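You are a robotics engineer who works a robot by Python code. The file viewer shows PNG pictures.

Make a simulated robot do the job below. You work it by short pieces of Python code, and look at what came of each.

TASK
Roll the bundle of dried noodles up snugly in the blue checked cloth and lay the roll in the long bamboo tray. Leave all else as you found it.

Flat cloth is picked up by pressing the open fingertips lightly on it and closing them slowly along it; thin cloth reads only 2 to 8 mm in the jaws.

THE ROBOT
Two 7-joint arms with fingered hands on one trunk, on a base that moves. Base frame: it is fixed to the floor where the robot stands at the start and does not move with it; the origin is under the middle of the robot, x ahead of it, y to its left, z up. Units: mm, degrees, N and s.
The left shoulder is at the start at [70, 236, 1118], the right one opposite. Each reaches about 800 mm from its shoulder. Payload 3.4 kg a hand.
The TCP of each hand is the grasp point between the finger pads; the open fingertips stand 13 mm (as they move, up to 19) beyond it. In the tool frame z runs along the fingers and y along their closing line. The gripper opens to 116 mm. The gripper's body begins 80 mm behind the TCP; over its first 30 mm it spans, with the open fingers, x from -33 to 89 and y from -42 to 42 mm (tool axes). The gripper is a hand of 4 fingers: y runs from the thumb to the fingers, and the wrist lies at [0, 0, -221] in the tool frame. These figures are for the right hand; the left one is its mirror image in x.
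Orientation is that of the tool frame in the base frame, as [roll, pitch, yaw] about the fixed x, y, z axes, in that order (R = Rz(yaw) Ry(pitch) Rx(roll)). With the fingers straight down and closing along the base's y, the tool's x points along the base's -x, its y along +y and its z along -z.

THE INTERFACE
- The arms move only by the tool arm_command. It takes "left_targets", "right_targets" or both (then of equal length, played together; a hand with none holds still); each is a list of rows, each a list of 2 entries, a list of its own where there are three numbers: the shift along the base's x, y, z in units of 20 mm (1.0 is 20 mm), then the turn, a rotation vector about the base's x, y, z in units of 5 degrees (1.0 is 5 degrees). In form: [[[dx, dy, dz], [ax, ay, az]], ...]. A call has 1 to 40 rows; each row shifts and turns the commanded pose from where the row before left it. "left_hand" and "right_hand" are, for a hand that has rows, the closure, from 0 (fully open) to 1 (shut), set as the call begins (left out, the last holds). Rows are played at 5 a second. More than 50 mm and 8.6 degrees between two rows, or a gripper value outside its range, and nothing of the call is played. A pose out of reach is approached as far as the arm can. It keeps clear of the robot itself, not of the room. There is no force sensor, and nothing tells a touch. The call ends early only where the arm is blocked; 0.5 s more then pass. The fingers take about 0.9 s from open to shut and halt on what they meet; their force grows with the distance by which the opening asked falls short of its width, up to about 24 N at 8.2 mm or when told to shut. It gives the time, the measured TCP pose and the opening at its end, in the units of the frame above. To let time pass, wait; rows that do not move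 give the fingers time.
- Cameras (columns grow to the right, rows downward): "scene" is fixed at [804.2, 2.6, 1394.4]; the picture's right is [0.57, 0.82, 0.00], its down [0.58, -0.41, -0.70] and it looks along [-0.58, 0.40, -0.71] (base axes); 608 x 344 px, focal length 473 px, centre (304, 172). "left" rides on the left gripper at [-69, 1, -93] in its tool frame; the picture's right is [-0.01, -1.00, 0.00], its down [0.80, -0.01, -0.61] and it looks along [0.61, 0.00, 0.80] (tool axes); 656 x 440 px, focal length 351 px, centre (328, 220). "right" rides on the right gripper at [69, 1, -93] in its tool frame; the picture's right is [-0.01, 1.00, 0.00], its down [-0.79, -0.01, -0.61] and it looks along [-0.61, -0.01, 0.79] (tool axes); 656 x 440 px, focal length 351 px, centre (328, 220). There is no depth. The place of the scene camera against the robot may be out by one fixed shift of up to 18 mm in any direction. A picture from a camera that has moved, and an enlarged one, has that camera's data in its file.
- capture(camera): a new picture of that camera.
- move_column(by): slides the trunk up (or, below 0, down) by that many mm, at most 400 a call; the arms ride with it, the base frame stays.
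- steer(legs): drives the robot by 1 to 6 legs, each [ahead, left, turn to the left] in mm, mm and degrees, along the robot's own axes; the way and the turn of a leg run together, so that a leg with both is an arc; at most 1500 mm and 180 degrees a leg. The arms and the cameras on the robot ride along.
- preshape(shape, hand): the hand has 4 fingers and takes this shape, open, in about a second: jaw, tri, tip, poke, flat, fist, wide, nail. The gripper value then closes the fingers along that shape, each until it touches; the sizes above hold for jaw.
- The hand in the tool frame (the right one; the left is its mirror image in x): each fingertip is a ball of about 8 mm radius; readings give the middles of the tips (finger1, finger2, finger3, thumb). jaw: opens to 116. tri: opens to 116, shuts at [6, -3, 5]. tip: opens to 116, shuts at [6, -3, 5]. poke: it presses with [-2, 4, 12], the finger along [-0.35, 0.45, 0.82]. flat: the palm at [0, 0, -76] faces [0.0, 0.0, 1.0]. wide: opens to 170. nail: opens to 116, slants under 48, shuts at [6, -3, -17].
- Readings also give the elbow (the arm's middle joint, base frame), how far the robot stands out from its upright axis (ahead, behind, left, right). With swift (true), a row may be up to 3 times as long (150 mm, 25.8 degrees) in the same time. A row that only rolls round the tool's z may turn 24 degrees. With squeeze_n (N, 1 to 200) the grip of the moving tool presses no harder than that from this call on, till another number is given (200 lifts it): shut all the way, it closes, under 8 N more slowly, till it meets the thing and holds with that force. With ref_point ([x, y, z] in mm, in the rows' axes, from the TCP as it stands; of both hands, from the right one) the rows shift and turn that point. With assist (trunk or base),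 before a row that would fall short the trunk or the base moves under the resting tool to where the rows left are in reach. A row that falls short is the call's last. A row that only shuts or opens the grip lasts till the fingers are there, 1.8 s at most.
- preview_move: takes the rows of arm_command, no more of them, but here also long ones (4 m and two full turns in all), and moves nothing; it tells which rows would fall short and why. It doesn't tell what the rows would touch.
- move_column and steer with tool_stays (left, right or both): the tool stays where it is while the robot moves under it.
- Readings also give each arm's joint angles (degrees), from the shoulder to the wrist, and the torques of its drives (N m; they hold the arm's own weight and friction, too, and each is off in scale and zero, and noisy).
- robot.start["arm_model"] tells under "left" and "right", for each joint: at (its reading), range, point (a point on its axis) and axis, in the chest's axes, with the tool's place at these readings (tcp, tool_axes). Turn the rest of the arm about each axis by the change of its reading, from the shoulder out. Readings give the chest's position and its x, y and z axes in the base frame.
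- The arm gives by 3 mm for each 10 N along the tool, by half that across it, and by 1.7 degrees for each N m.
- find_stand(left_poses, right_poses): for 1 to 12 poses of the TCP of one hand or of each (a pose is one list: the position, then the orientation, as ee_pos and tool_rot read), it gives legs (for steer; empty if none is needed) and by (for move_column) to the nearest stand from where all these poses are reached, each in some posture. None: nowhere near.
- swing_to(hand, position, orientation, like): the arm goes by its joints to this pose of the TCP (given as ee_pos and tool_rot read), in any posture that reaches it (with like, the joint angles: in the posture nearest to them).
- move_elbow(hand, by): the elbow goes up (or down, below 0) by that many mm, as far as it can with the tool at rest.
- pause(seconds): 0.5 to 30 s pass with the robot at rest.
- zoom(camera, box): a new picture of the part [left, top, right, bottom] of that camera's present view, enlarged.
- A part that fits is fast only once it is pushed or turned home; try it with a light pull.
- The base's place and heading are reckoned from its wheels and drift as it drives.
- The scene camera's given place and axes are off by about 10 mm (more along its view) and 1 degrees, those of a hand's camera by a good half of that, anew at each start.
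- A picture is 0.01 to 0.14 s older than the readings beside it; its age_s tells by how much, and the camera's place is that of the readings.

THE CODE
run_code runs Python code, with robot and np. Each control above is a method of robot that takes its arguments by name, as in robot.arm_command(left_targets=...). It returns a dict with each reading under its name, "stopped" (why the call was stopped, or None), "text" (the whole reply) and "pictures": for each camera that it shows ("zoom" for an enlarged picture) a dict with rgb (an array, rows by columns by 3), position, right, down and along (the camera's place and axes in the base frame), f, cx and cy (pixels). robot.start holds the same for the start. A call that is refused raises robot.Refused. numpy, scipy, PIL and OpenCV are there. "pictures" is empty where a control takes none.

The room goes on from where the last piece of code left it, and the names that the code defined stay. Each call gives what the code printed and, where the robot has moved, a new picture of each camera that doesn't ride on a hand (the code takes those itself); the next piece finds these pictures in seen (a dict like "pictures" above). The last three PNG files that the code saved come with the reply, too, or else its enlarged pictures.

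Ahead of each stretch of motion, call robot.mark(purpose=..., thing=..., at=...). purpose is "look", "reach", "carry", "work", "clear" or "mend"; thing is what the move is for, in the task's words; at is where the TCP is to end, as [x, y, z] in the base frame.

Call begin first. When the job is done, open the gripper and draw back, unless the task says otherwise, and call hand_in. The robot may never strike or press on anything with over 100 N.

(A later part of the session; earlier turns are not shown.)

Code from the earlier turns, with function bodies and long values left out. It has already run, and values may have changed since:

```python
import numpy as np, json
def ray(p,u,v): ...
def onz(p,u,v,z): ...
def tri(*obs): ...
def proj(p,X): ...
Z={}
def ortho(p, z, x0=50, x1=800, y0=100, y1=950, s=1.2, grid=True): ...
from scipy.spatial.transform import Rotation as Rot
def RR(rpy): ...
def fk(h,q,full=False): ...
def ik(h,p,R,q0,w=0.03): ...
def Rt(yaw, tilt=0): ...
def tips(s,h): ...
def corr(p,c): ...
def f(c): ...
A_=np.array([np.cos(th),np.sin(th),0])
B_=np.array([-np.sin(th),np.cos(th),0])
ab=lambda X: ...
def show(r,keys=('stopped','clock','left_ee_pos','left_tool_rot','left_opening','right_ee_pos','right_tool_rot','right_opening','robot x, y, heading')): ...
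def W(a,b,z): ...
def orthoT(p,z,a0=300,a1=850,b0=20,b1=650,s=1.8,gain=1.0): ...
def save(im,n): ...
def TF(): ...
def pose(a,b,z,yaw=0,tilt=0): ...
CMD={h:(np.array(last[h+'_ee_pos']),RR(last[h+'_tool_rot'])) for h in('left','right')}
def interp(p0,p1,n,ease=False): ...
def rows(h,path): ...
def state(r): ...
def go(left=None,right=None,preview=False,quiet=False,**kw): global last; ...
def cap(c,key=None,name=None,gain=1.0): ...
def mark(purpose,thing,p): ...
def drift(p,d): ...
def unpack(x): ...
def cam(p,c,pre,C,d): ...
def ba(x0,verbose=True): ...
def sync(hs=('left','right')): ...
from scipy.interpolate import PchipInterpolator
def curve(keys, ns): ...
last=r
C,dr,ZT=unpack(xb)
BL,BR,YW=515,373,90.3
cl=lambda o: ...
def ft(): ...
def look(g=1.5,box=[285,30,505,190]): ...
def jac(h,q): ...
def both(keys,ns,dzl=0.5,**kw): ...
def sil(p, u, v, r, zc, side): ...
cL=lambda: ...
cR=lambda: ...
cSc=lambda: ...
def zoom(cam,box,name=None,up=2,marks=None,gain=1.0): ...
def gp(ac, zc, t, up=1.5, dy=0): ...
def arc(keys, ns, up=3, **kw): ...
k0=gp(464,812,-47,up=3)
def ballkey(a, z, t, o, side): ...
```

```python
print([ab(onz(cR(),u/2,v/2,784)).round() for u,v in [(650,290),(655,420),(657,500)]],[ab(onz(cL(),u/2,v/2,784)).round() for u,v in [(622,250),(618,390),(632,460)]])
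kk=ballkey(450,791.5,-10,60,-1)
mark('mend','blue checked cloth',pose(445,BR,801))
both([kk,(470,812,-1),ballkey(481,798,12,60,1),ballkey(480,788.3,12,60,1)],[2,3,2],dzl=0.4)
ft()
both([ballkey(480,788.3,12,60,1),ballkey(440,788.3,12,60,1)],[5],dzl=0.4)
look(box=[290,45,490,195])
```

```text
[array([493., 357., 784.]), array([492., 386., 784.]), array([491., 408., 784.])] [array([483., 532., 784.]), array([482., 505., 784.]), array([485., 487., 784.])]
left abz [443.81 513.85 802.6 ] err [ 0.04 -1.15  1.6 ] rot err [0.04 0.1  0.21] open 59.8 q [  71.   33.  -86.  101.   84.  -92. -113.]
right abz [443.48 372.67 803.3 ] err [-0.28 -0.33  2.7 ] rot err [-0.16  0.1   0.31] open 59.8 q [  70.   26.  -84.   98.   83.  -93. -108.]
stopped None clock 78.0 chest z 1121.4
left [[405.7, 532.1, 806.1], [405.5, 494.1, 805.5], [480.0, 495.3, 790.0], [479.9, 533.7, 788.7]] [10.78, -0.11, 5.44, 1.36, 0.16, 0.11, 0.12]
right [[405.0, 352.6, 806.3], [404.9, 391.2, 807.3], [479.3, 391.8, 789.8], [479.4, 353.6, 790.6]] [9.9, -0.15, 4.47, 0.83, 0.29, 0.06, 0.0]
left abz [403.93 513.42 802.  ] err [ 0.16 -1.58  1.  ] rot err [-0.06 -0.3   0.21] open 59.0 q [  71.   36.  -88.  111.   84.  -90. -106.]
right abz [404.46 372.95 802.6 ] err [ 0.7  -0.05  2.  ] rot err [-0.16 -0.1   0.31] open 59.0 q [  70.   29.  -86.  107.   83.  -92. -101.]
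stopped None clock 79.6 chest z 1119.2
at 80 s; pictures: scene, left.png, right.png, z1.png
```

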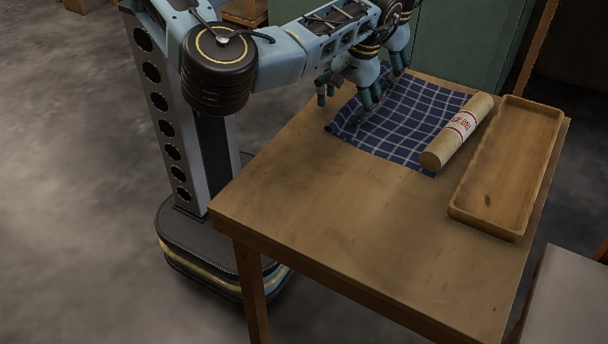

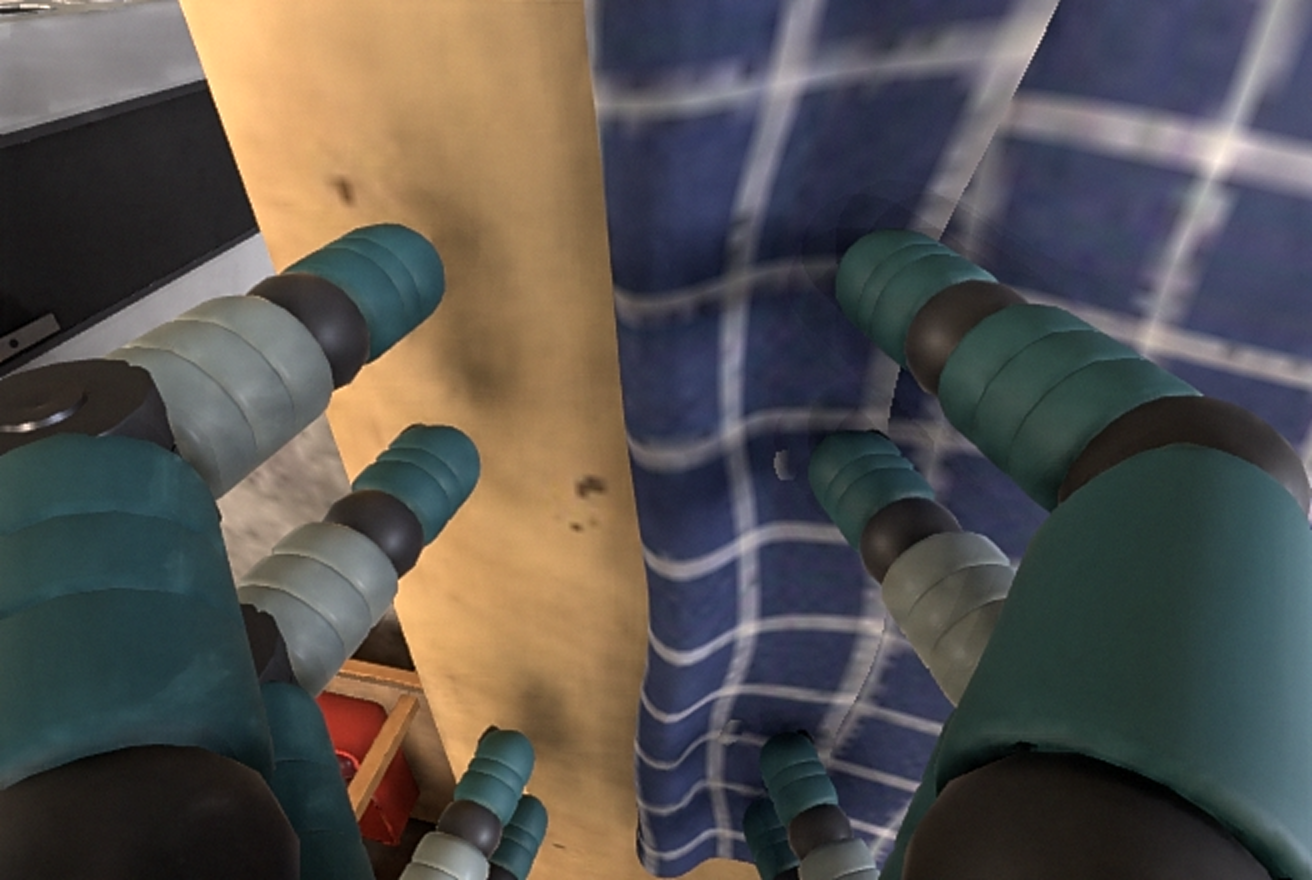

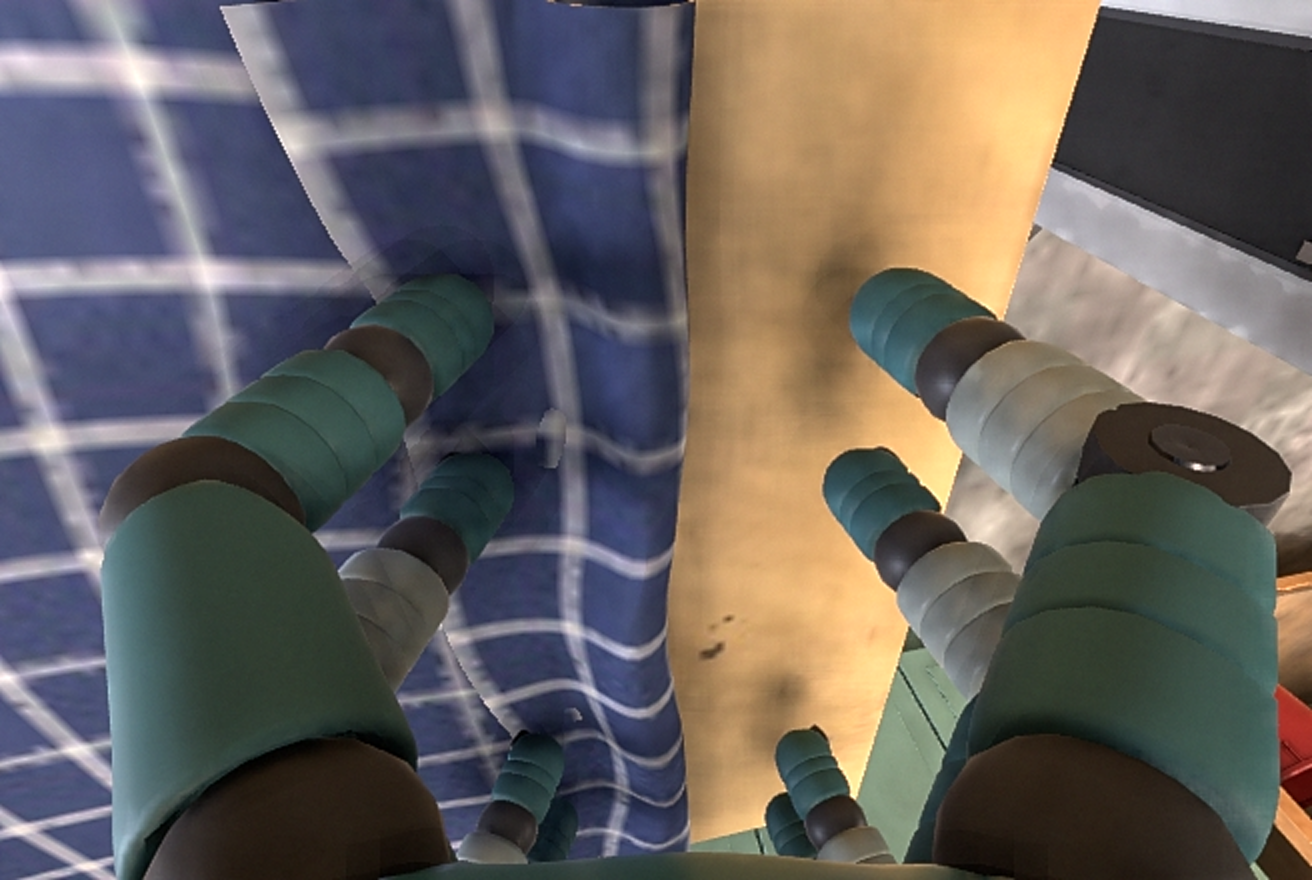

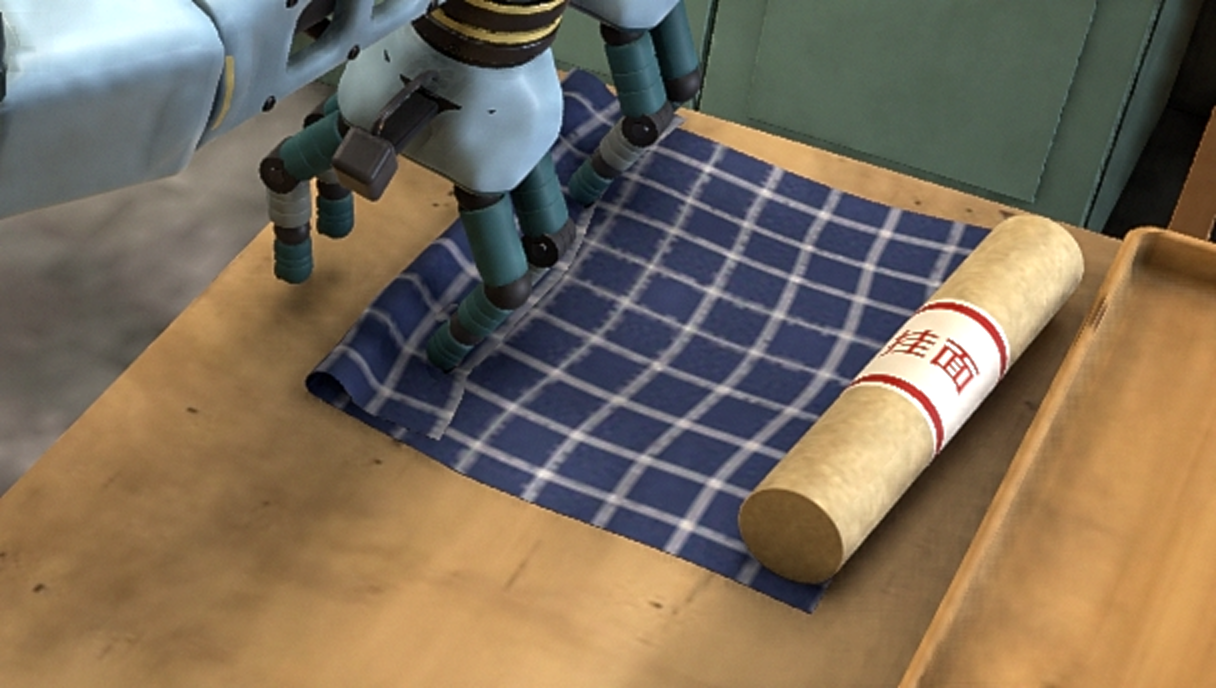

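```python
mark('mend','blue checked cloth',pose(352,BR,801))
both([ballkey(440,788.6,12,60,1),ballkey(388,788.6,12,60,1)],[6],dzl=0.2)
Z['s']=zoom('scene',[280,45,480,195],'z2.png',gain=1.7)
both([ballkey(388,788.6,12,60,1),ballkey(392,805,10,60,1),(385,850,3)],[2,3],dzl=0.2)
cap('left','L','left.png',1.5);cap('right','R');Z['s']=zoom('scene',[280,45,510,215],'z1.png',gain=1.7)
```

```text
left abz [351.73 513.76 800.9 ] err [-0.03 -1.24 -0.2 ] rot err [-0.16  0.1   0.31] open 59.1 q [ 69.  40. -89. 122.  82. -90. -98.]
right abz [352.5  372.32 802.  ] err [ 0.73 -0.68  1.1 ] rot err [-0.26 -0.1   0.31] open 59.5 q [ 68.  31. -88. 118.  81. -92. -92.]
stopped None clock 81.5 chest z 1119.2
left abz [384.51 513.9  849.8 ] err [-0.49 -1.1  -0.4 ] rot err [0.08 0.3  0.2 ] open 59.4 q [ 75.  40. -84. 125.  81. -94. -96.]
right abz [385.15 373.17 850.2 ] err [0.15 0.17 0.2 ] rot err [-0.12  0.2   0.2 ] open 59.5 q [ 74.  31. -84. 121.  80. -95. -90.]
stopped None clock 83.1 chest z 1119.1
at 83 s; pictures: scene, z2.png, left.png, z1.png
```

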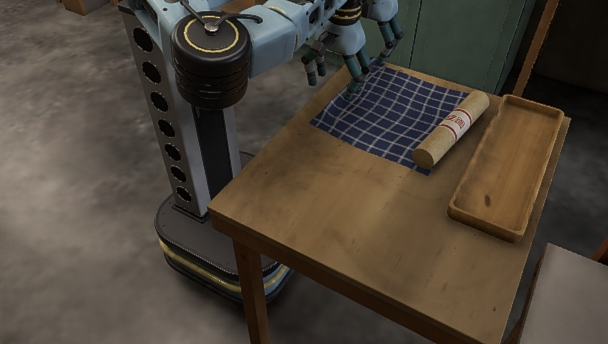

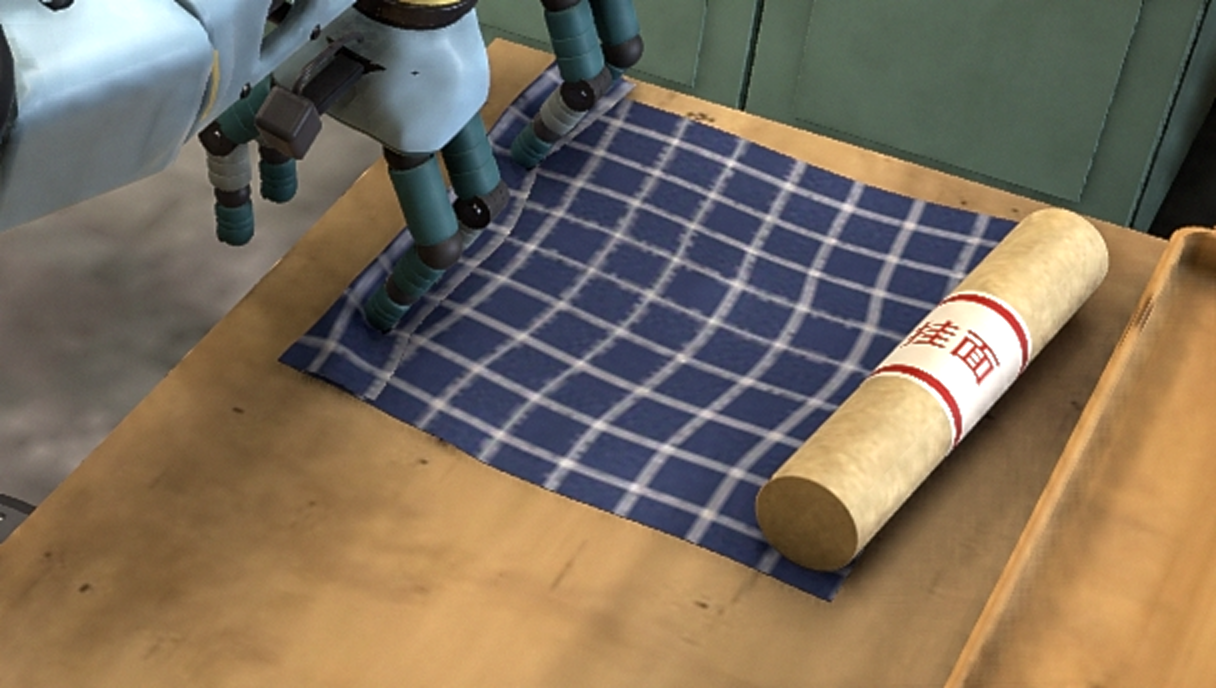

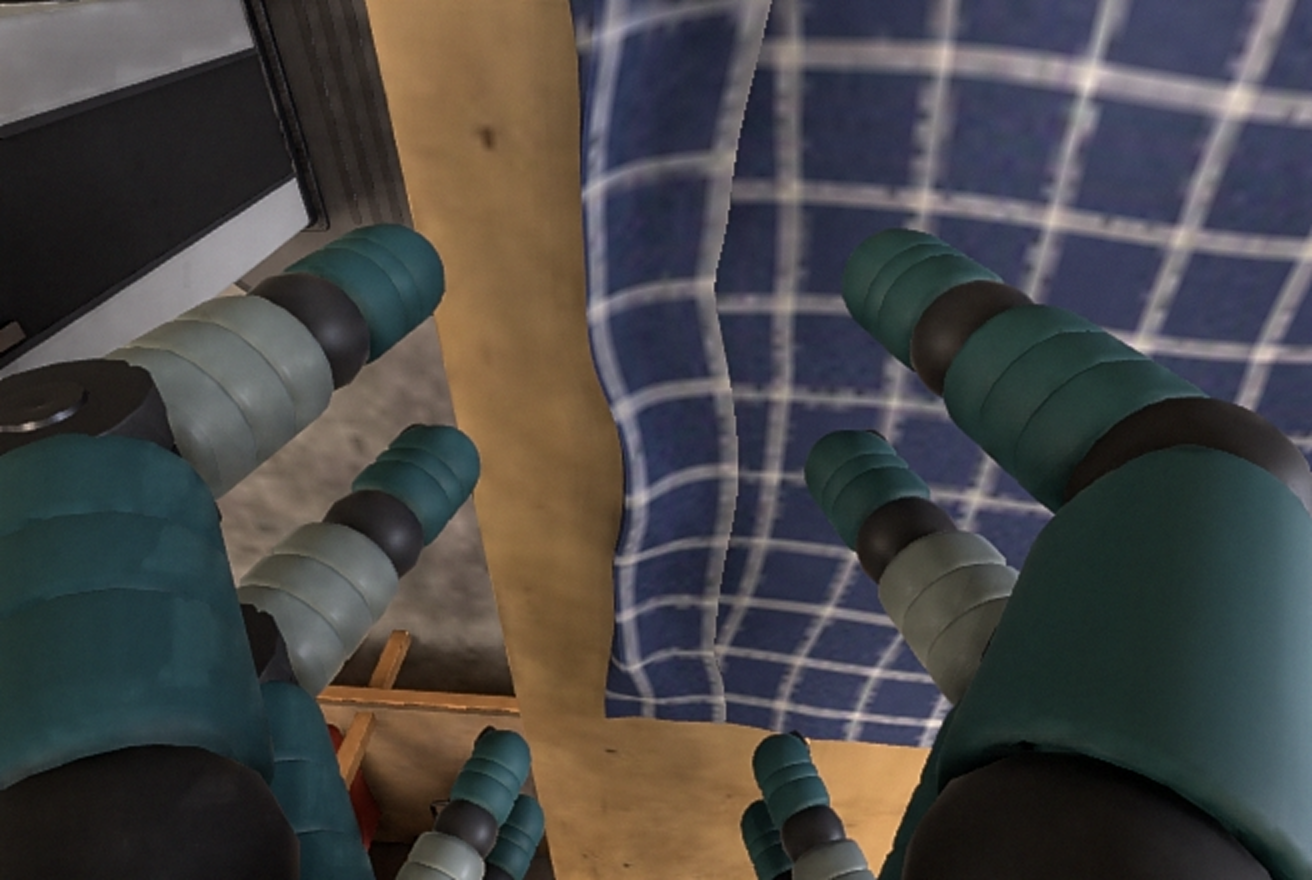

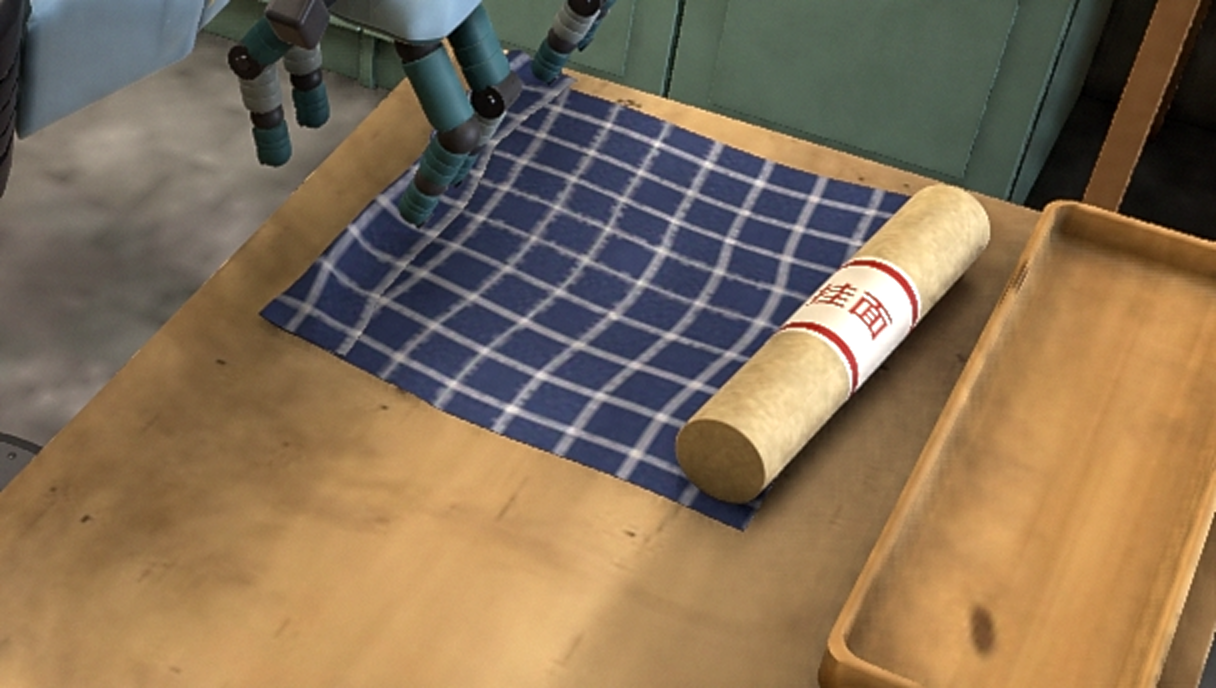

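```python
cap('left','L');cap('right','R','right.png',1.4)
save(orthoT(cL(),783,a0=300,a1=520,b0=270,b1=630,s=3.2,gain=1.5),'o1.png')
save(orthoT(cSc(),782,a0=300,a1=700,b0=250,b1=640,s=2.6,gain=1.5),'o2.png')
```

```text
at 83 s; pictures: right.png, o1.png, o2.png
```

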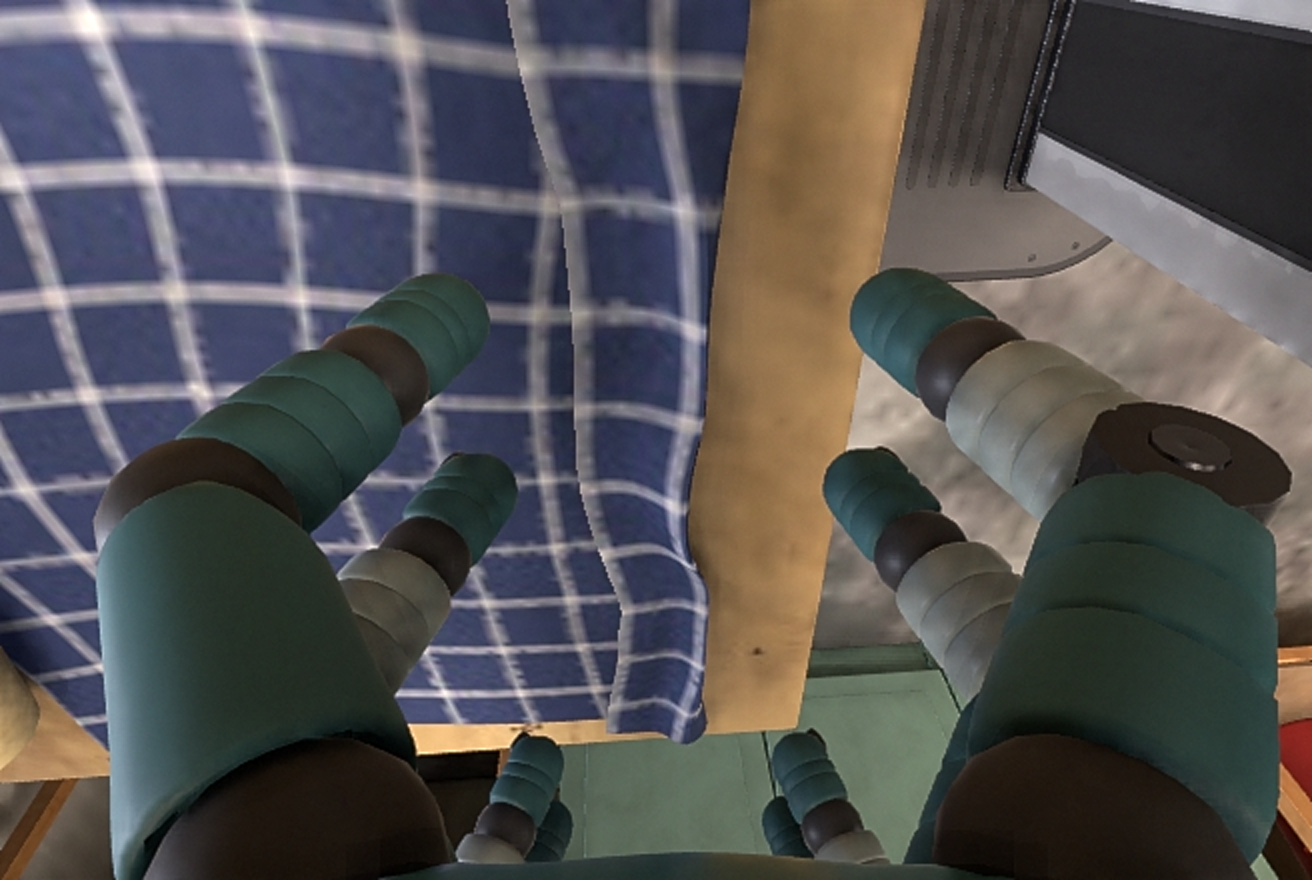

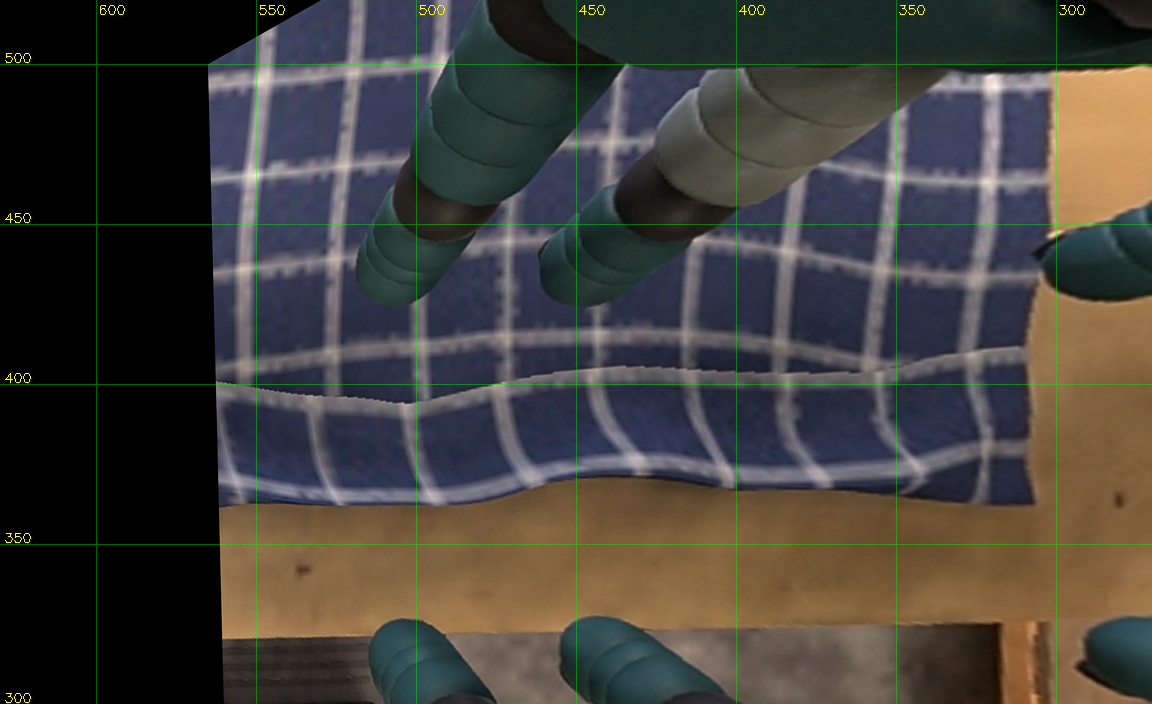

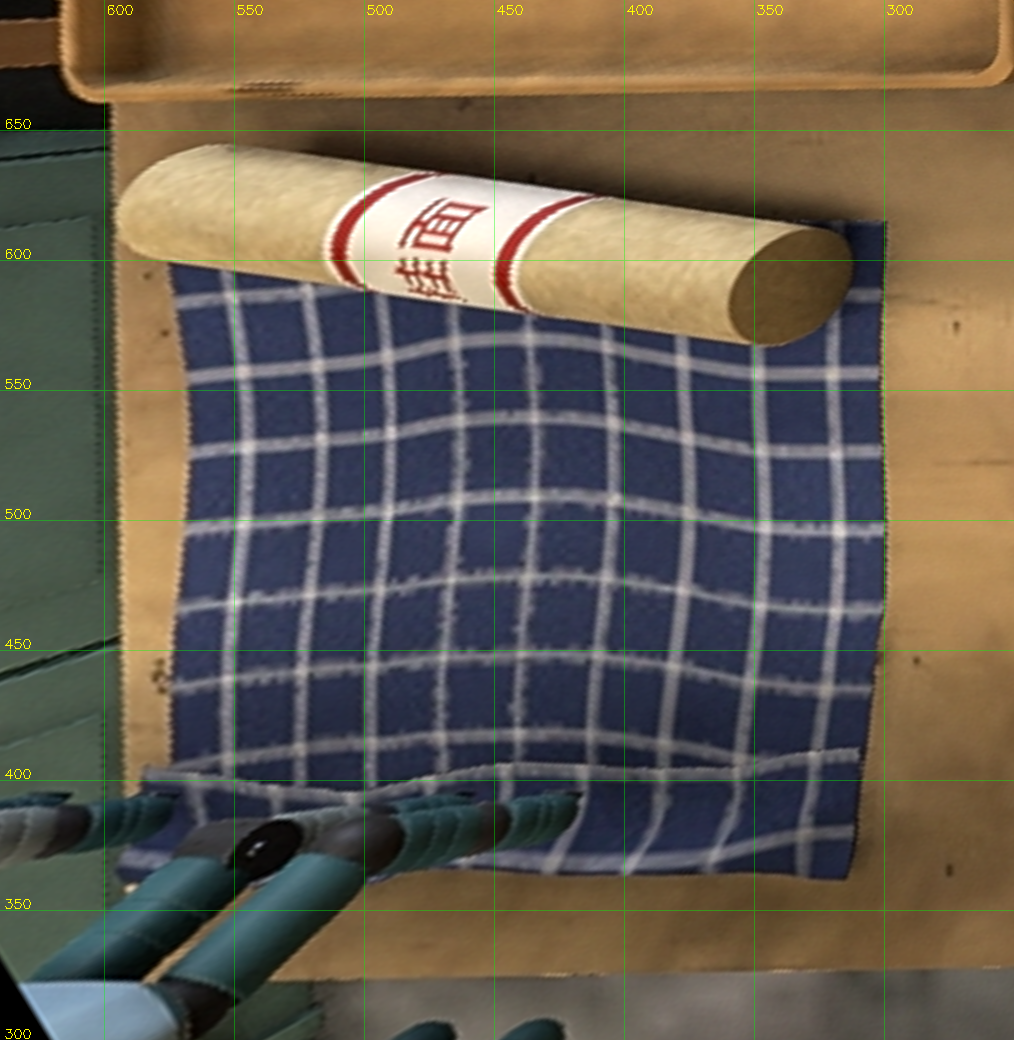

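```python
e1=ab(onz(cSc(),720/2,459/2,802.5));e2=ab(onz(cSc(),950/2,222/2,802.5));print(e1,e2,np.linalg.norm(e2-e1))
u=(e2-e1)/np.linalg.norm(e2-e1);cen=e1+u*110.5;yaw=90-np.degrees(np.arctan2(u[0],u[1]));print(cen,yaw)
def pair(a,b,z,yaw,t,half=71):
    d=np.array([np.cos(np.radians(yaw)),np.sin(np.radians(yaw))])*half
    def mk(p):
        R0=np.array([[-1,0,0],[0,1,0],[0,0,-1.]])
        R=Rot.from_euler('z',yaw-90,degrees=True).as_matrix()@Rt(90,t)
        return (W(p[0],p[1],z),TF()@R)
    return mk((a+d[0],b+d[1])),mk((a-d[0],b-d[1]))
def pairs(keys,ns,**kw):
    t=np.r_[0,np.cumsum(ns)];f=PchipInterpolator(t,np.array(keys,float))
    ps=[pair(*f(i)) for i in range(1,t[-1]+1)]
    return go([p[0] for p in ps],[p[1] for p in ps],**kw)
keys=[(385,444,850,YW,3),(cen[0],cen[1],855,yaw,0)]
pairs(keys+[(cen[0],cen[1],805,yaw,0)],[9,3],preview=True)
mark('mend','bundle of dried noodles',pair(*keys[-1])[1])
pairs([keys[0],tuple(np.array(keys[0])*.5+np.array(keys[1])*.5+[0,0,4,0,0]),keys[1]],[5,5],left_hand=cl(64),right_hand=cl(64))
KP=keys[-1]
cap('left','L','left.png',1.3);cap('right','R','right.png',1.3);
```

```text
[594.51 314.22 802.5 ] [626.8  533.98 802.5 ] 222.1157942762135
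[610.57 423.55 802.5 ] 81.64127050763301
every row is in reach
left fingertips at the last pose, as now bent (base frame): [[331.0, 708.0, 800.0], [341.0, 671.0, 800.0], [415.0, 691.0, 800.0], [405.0, 728.0, 801.0]]
right fingertips at the last pose, as now bent (base frame): [[379.0, 534.0, 800.0], [369.0, 571.0, 801.0], [442.0, 591.0, 801.0], [452.0, 555.0, 800.0]]
left abz [620.14 492.79 855.  ] err [-0.76 -1.    0.  ] rot err [ 0.01  0.1  -0.14] open 63.2 q [  82.   12.  -83.   59.   80.  -90. -143.]
right abz [599.49 353.03 852.5 ] err [-0.76 -0.27 -2.5 ] rot err [-0.24  0.44  0.26] open 63.0 q [  80.   18.  -81.   70.   79.  -92. -119.]
stopped None clock 86.5 chest z 1119.9
at 86 s; pictures: scene, left.png, right.png
```

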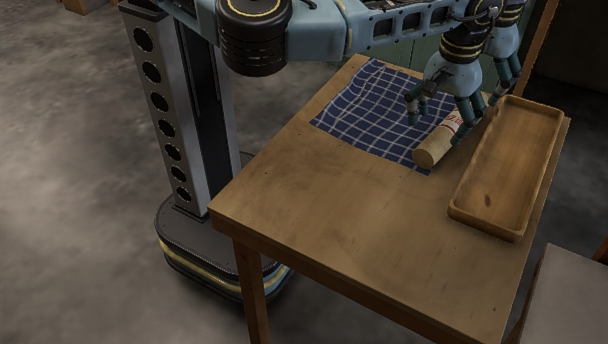

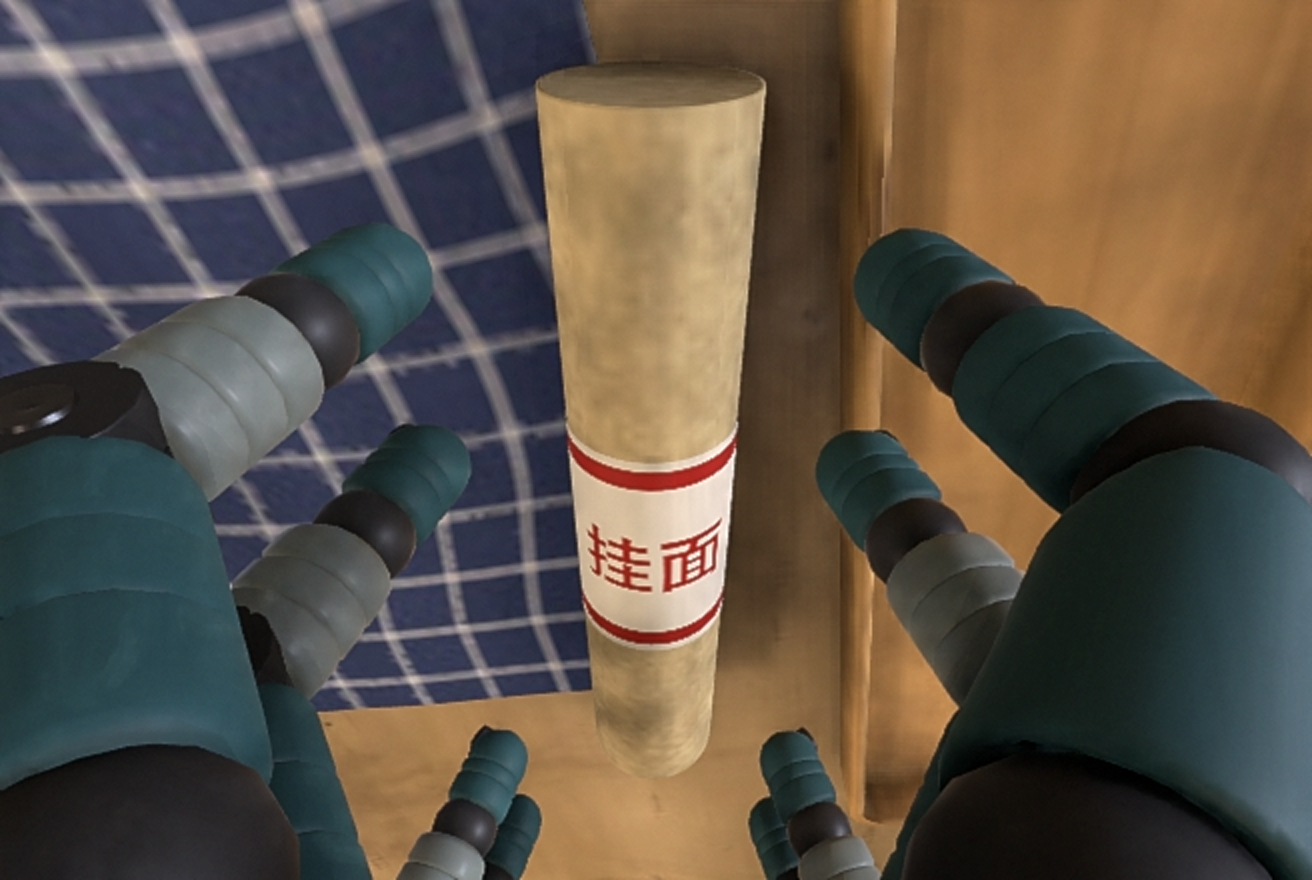

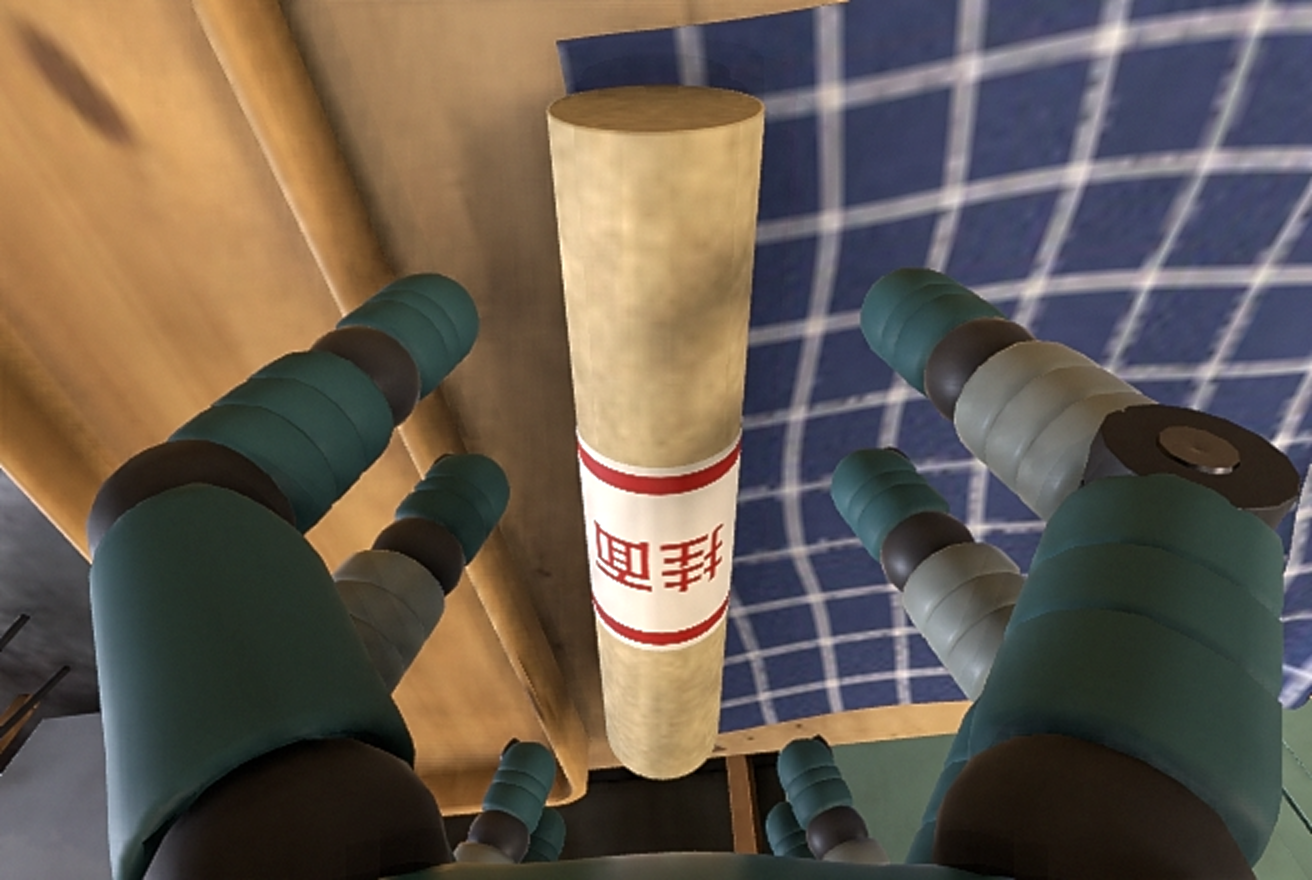

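```python
print('base L',[ab(onz(cL(),u/2,v/2,780)).round(1) for u,v in [(841,60),(841,400),(841,700)]])
print('base R',[ab(onz(cR(),u/2,v/2,780)).round(1) for u,v in [(280,10),(385,260),(520,610),(572,730)]])
Sx=corr(Z['t'],C['S'])
for z in (800,804,808):
    print(z,'rim crest L',[ab(onz(cL(),u/2,v/2,z)).round(1)[:2] for u,v in [(896,30),(884,200),(870,650)]],
     'R',[ab(onz(cR(),u/2,v/2,z)).round(1)[:2] for u,v in [(195,10),(310,255),(520,690)]],
     'S',[ab(onz(Sx,u/2,v/2,z)).round(1)[:2] for u,v in [(704,508),(790,340),(868,185),(933,605),(1058,240)]])
print('S base',[ab(onz(Sx,u/2,v/2,780)).round(1)[:2] for u,v in [(690,583),(890,660)]])
for nm,c_,prs in [('L',cL(),[((537,766),92),((596,712),720)]),('R',cR(),[((547,764),112),((604,720),735)])]:
    for (u1,u2),v in prs:
        o,d1=ray(c_,u1/2,v/2);o,d2=ray(c_,u2/2,v/2);d=(d1+d2)/np.linalg.norm(d1+d2)
        ax=ab(u*0+np.array([u[0]*A_[0]+u[1]*B_[0],u[0]*A_[1]+u[1]*B_[1],0])*1);axw=u[0]*A_+u[1]*B_
        p1=d1-(d1@axw)*axw;p2=d2-(d2@axw)*axw;ang=np.arccos(p1@p2/np.linalg.norm(p1)/np.linalg.norm(p2))
        dist=21.27/np.sin(ang/2);dp=np.linalg.norm(d-(d@axw)*axw)
        print(nm,ab(o+d*dist/dp).round(1),ab(onz(c_,(u1+u2)/4,v/2,802)).round(1))
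```

```text
base L [array([665.3, 525.1, 780. ]), array([667. , 436.5, 780. ]), array([670.1, 282.7, 780. ])]
base R [array([670.5, 285.8, 780. ]), array([669.9, 342.1, 780. ]), array([672.8, 482.4, 780. ]), array([672. , 566.3, 780. ])]
800 rim crest L [array([671.2, 532.5]), array([670.8, 501. ]), array([674.8, 344.5])] R [array([677.1, 282.8]), array([677.2, 331.2]), array([675.7, 503.7])] S [array([672.5, 260.9]), array([671.1, 402.1]), array([668.8, 563. ]), array([780.8, 258.6]), array([775.6, 567.8])]
804 rim crest L [array([670.1, 533.1]), array([669.7, 502.5]), array([673.7, 350.2])] R [array([674.8, 282.7]), array([675. , 329.9]), array([673.5, 497.9])] S [array([672.9, 257. ]), array([671.5, 397.1]), array([669.2, 556.9]), array([780.5, 254.6]), array([775.3, 561.6])]
808 rim crest L [array([669.1, 533.8]), array([668.7, 504. ]), array([672.5, 355.9])] R [array([672.6, 282.7]), array([672.8, 328.6]), array([671.3, 492.1])] S [array([673.3, 253. ]), array([671.9, 392.2]), array([669.7, 550.8]), array([780.2, 250.7]), array([775. , 555.5])]
S base [array([680.7, 230.7]), array([773.7, 235.3])]
L [625.4 529.1 804.5] [625.2 528.7 802. ]
L [596.2 318.6 805.1] [595.4 313.4 802. ]
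R [594.6 312.8 804.1] [594.7 313.3 802. ]
R [625.1 523.  811.9] [627.5 539.9 802. ]
at 86 s; pictures: none, as the robot has not moved
```

```python
def gk(ac,bc,zc,yaw,t,up=-0.5):
    k=4.5+up;s_,c_=np.sin(np.radians(t)),np.cos(np.radians(t));y=np.radians(yaw-90)
    return (ac+k*s_*np.cos(y),bc+k*s_*np.sin(y),zc+k*c_,yaw,t)
yaw=81.9
g0=gk(610,423,802.5,yaw,-17)
mark('mend','bundle of dried noodles',pair(*g0)[1])
pairs([KP,gk(610,423,802.5,yaw,-17,up=24),g0],[4,3],left_hand=cl(53),right_hand=cl(53))
go([CMD['left']]*3,[CMD['right']]*3,left_hand=1,right_hand=1,squeeze_n=10)
ft();cap('left','L','left.png',1.4);Z['s']=zoom('scene',[360,70,560,220],'z1.png',gain=1.7)
```

```text
left abz [617.81 492.71 805.2 ] err [-1.04 -0.74 -1.13] rot err [-0.06  0.31 -0.1 ] open 52.6 q [  75.   23.  -88.   82.   64.  -74. -128.]
right abz [599.59 352.01 805.4 ] err [ 0.76 -0.86 -0.93] rot err [-0.17  0.23  0.3 ] open 52.9 q [  75.   24.  -88.   87.   60.  -80. -105.]
stopped None clock 88.5 chest z 1119.9
left abz [618.09 492.59 804.8 ] err [-0.76 -0.86 -1.53] rot err [-0.16  0.33 -0.1 ] open 40.8 q [  75.   23.  -88.   82.   64.  -74. -128.]
right abz [599.93 351.53 805.2 ] err [ 1.09 -1.34 -1.13] rot err [-0.17  0.23  0.3 ] open 41.1 q [  75.   24.  -88.   87.   60.  -80. -105.]
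stopped None clock 89.8 chest z 1119.8
left [[595.9, 515.0, 792.2], [590.3, 477.6, 793.2], [644.0, 469.9, 809.2], [648.3, 506.4, 809.1]] [13.87, 0.58, 6.48, 0.98, -0.21, 0.27, 0.06]
right [[572.1, 335.6, 791.8], [577.0, 373.4, 793.5], [630.3, 366.6, 808.4], [626.1, 328.4, 809.8]] [13.26, 0.48, 6.89, 0.63, -0.24, 0.15, -0.02]
at 90 s; pictures: scene, left.png, z1.png
```

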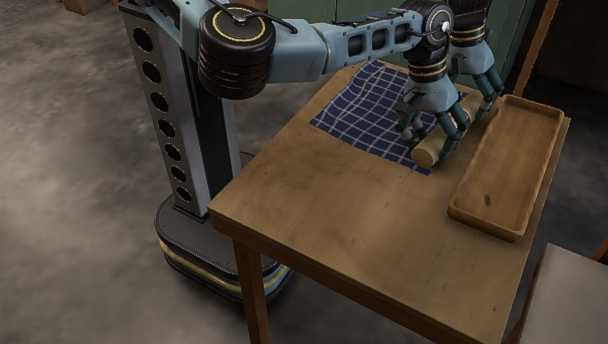

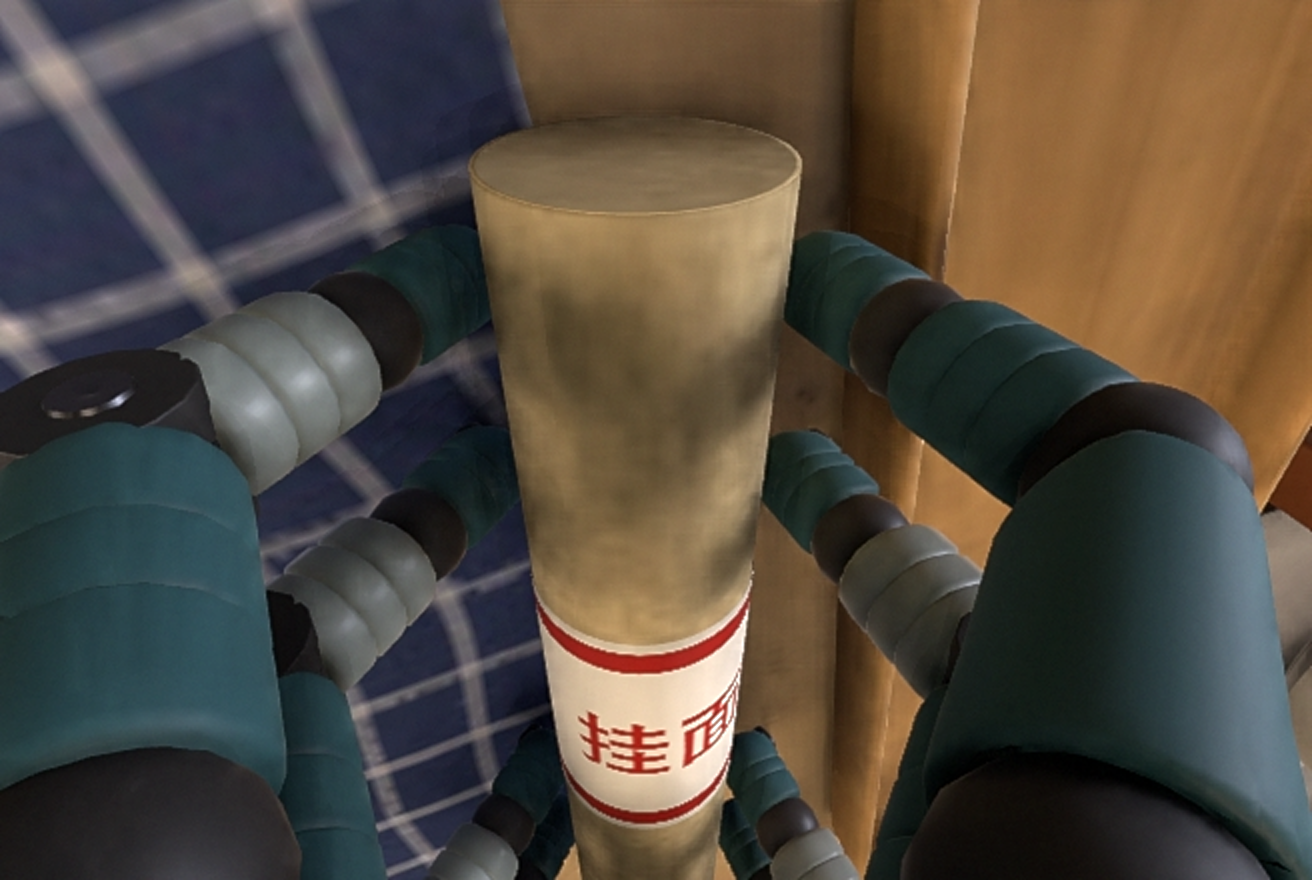

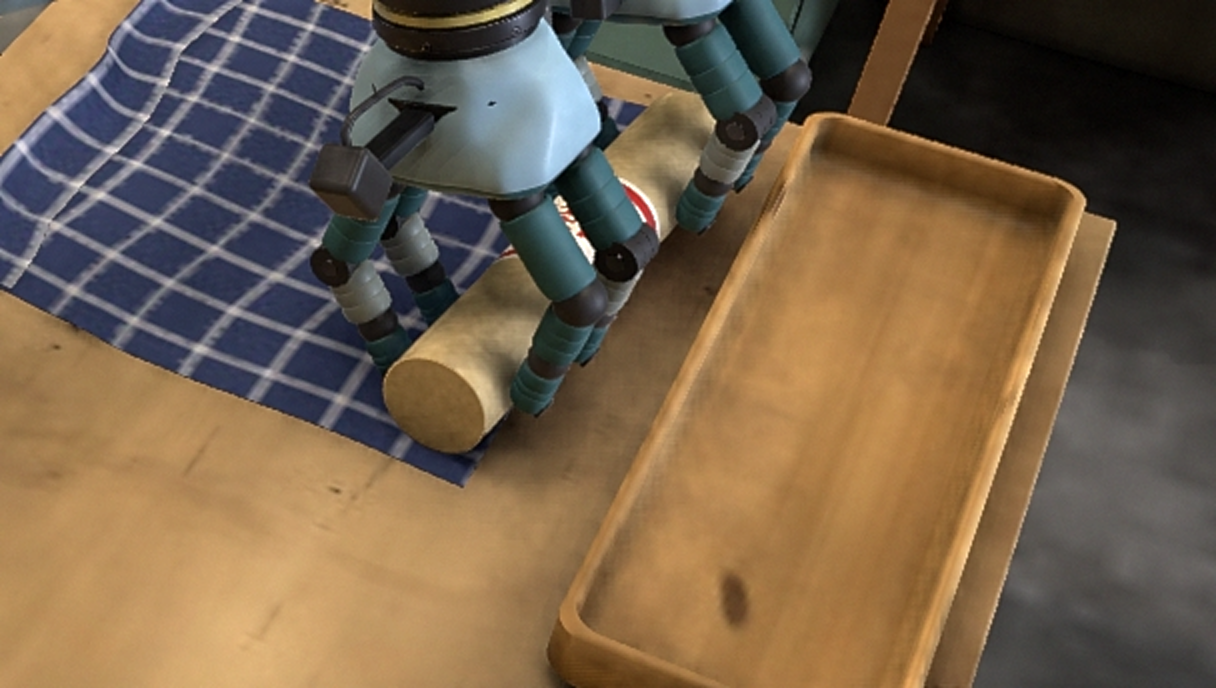

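```python
g1=gk(439,440,801.7,YW,0)
keys=[g0,gk(603,424,818,yaw,-16),gk(520,432,826,86,-8),gk(441,440,814,YW,0),g1]
mark('mend','bundle of dried noodles',pair(*g1)[1])
pairs(keys,[3,4,5,3])
go([CMD['left']]*2,[CMD['right']]*2,left_hand=cl(60),right_hand=cl(60))
BL,BR=513,371
mark('mend','blue checked cloth',pose(360,BR,835))
pairs([g1,(438,440,840,YW,0),(400,441,846,YW,0),(362,442,825,YW,0)],[3,2,3])
cap('left','L','left.png',1.4);cap('right','R','right.png',1.4);Z['s']=zoom('scene',[280,45,510,215],'z1.png',gain=1.7)
```

```text
left abz [439.4  509.99 805.8 ] err [ 0.77 -1.01  0.1 ] rot err [-0.2  0.2 -0.2] open 40.9 q [  74.   37.  -89.  114.   74.  -87. -104.]
right abz [439.96 369.08 806.  ] err [0.59 0.08 0.3 ] rot err [-0.2  0.1  0.2] open 41.1 q [ 72.  30. -88. 111.  73. -90. -99.]
stopped None clock 93.3 chest z 1117.1
left abz [439.45 509.86 805.7 ] err [ 0.82 -1.14  0.  ] rot err [-0.1  0.1 -0.2] open 59.7 q [  74.   36.  -89.  114.   74.  -87. -104.]
right abz [439.75 368.84 805.4 ] err [ 0.38 -0.16 -0.3 ] rot err [-0.2  0.1  0.2] open 59.5 q [ 72.  30. -88. 111.  73. -89. -99.]
stopped None clock 94.7 chest z 1117.1
left abz [360.93 512.59 824.2 ] err [-0.7  -0.41 -0.8 ] rot err [-0.1  0.1 -0.2] open 59.7 q [ 72.  41. -89. 131.  73. -91. -91.]
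right abz [363.  371.9 825.5] err [0.63 0.9  0.5 ] rot err [-0.2 -0.   0.2] open 59.5 q [ 72.  32. -89. 126.  72. -93. -85.]
stopped None clock 96.9 chest z 1119.1
at 97 s; pictures: scene, left.png, right.png, z1.png
```

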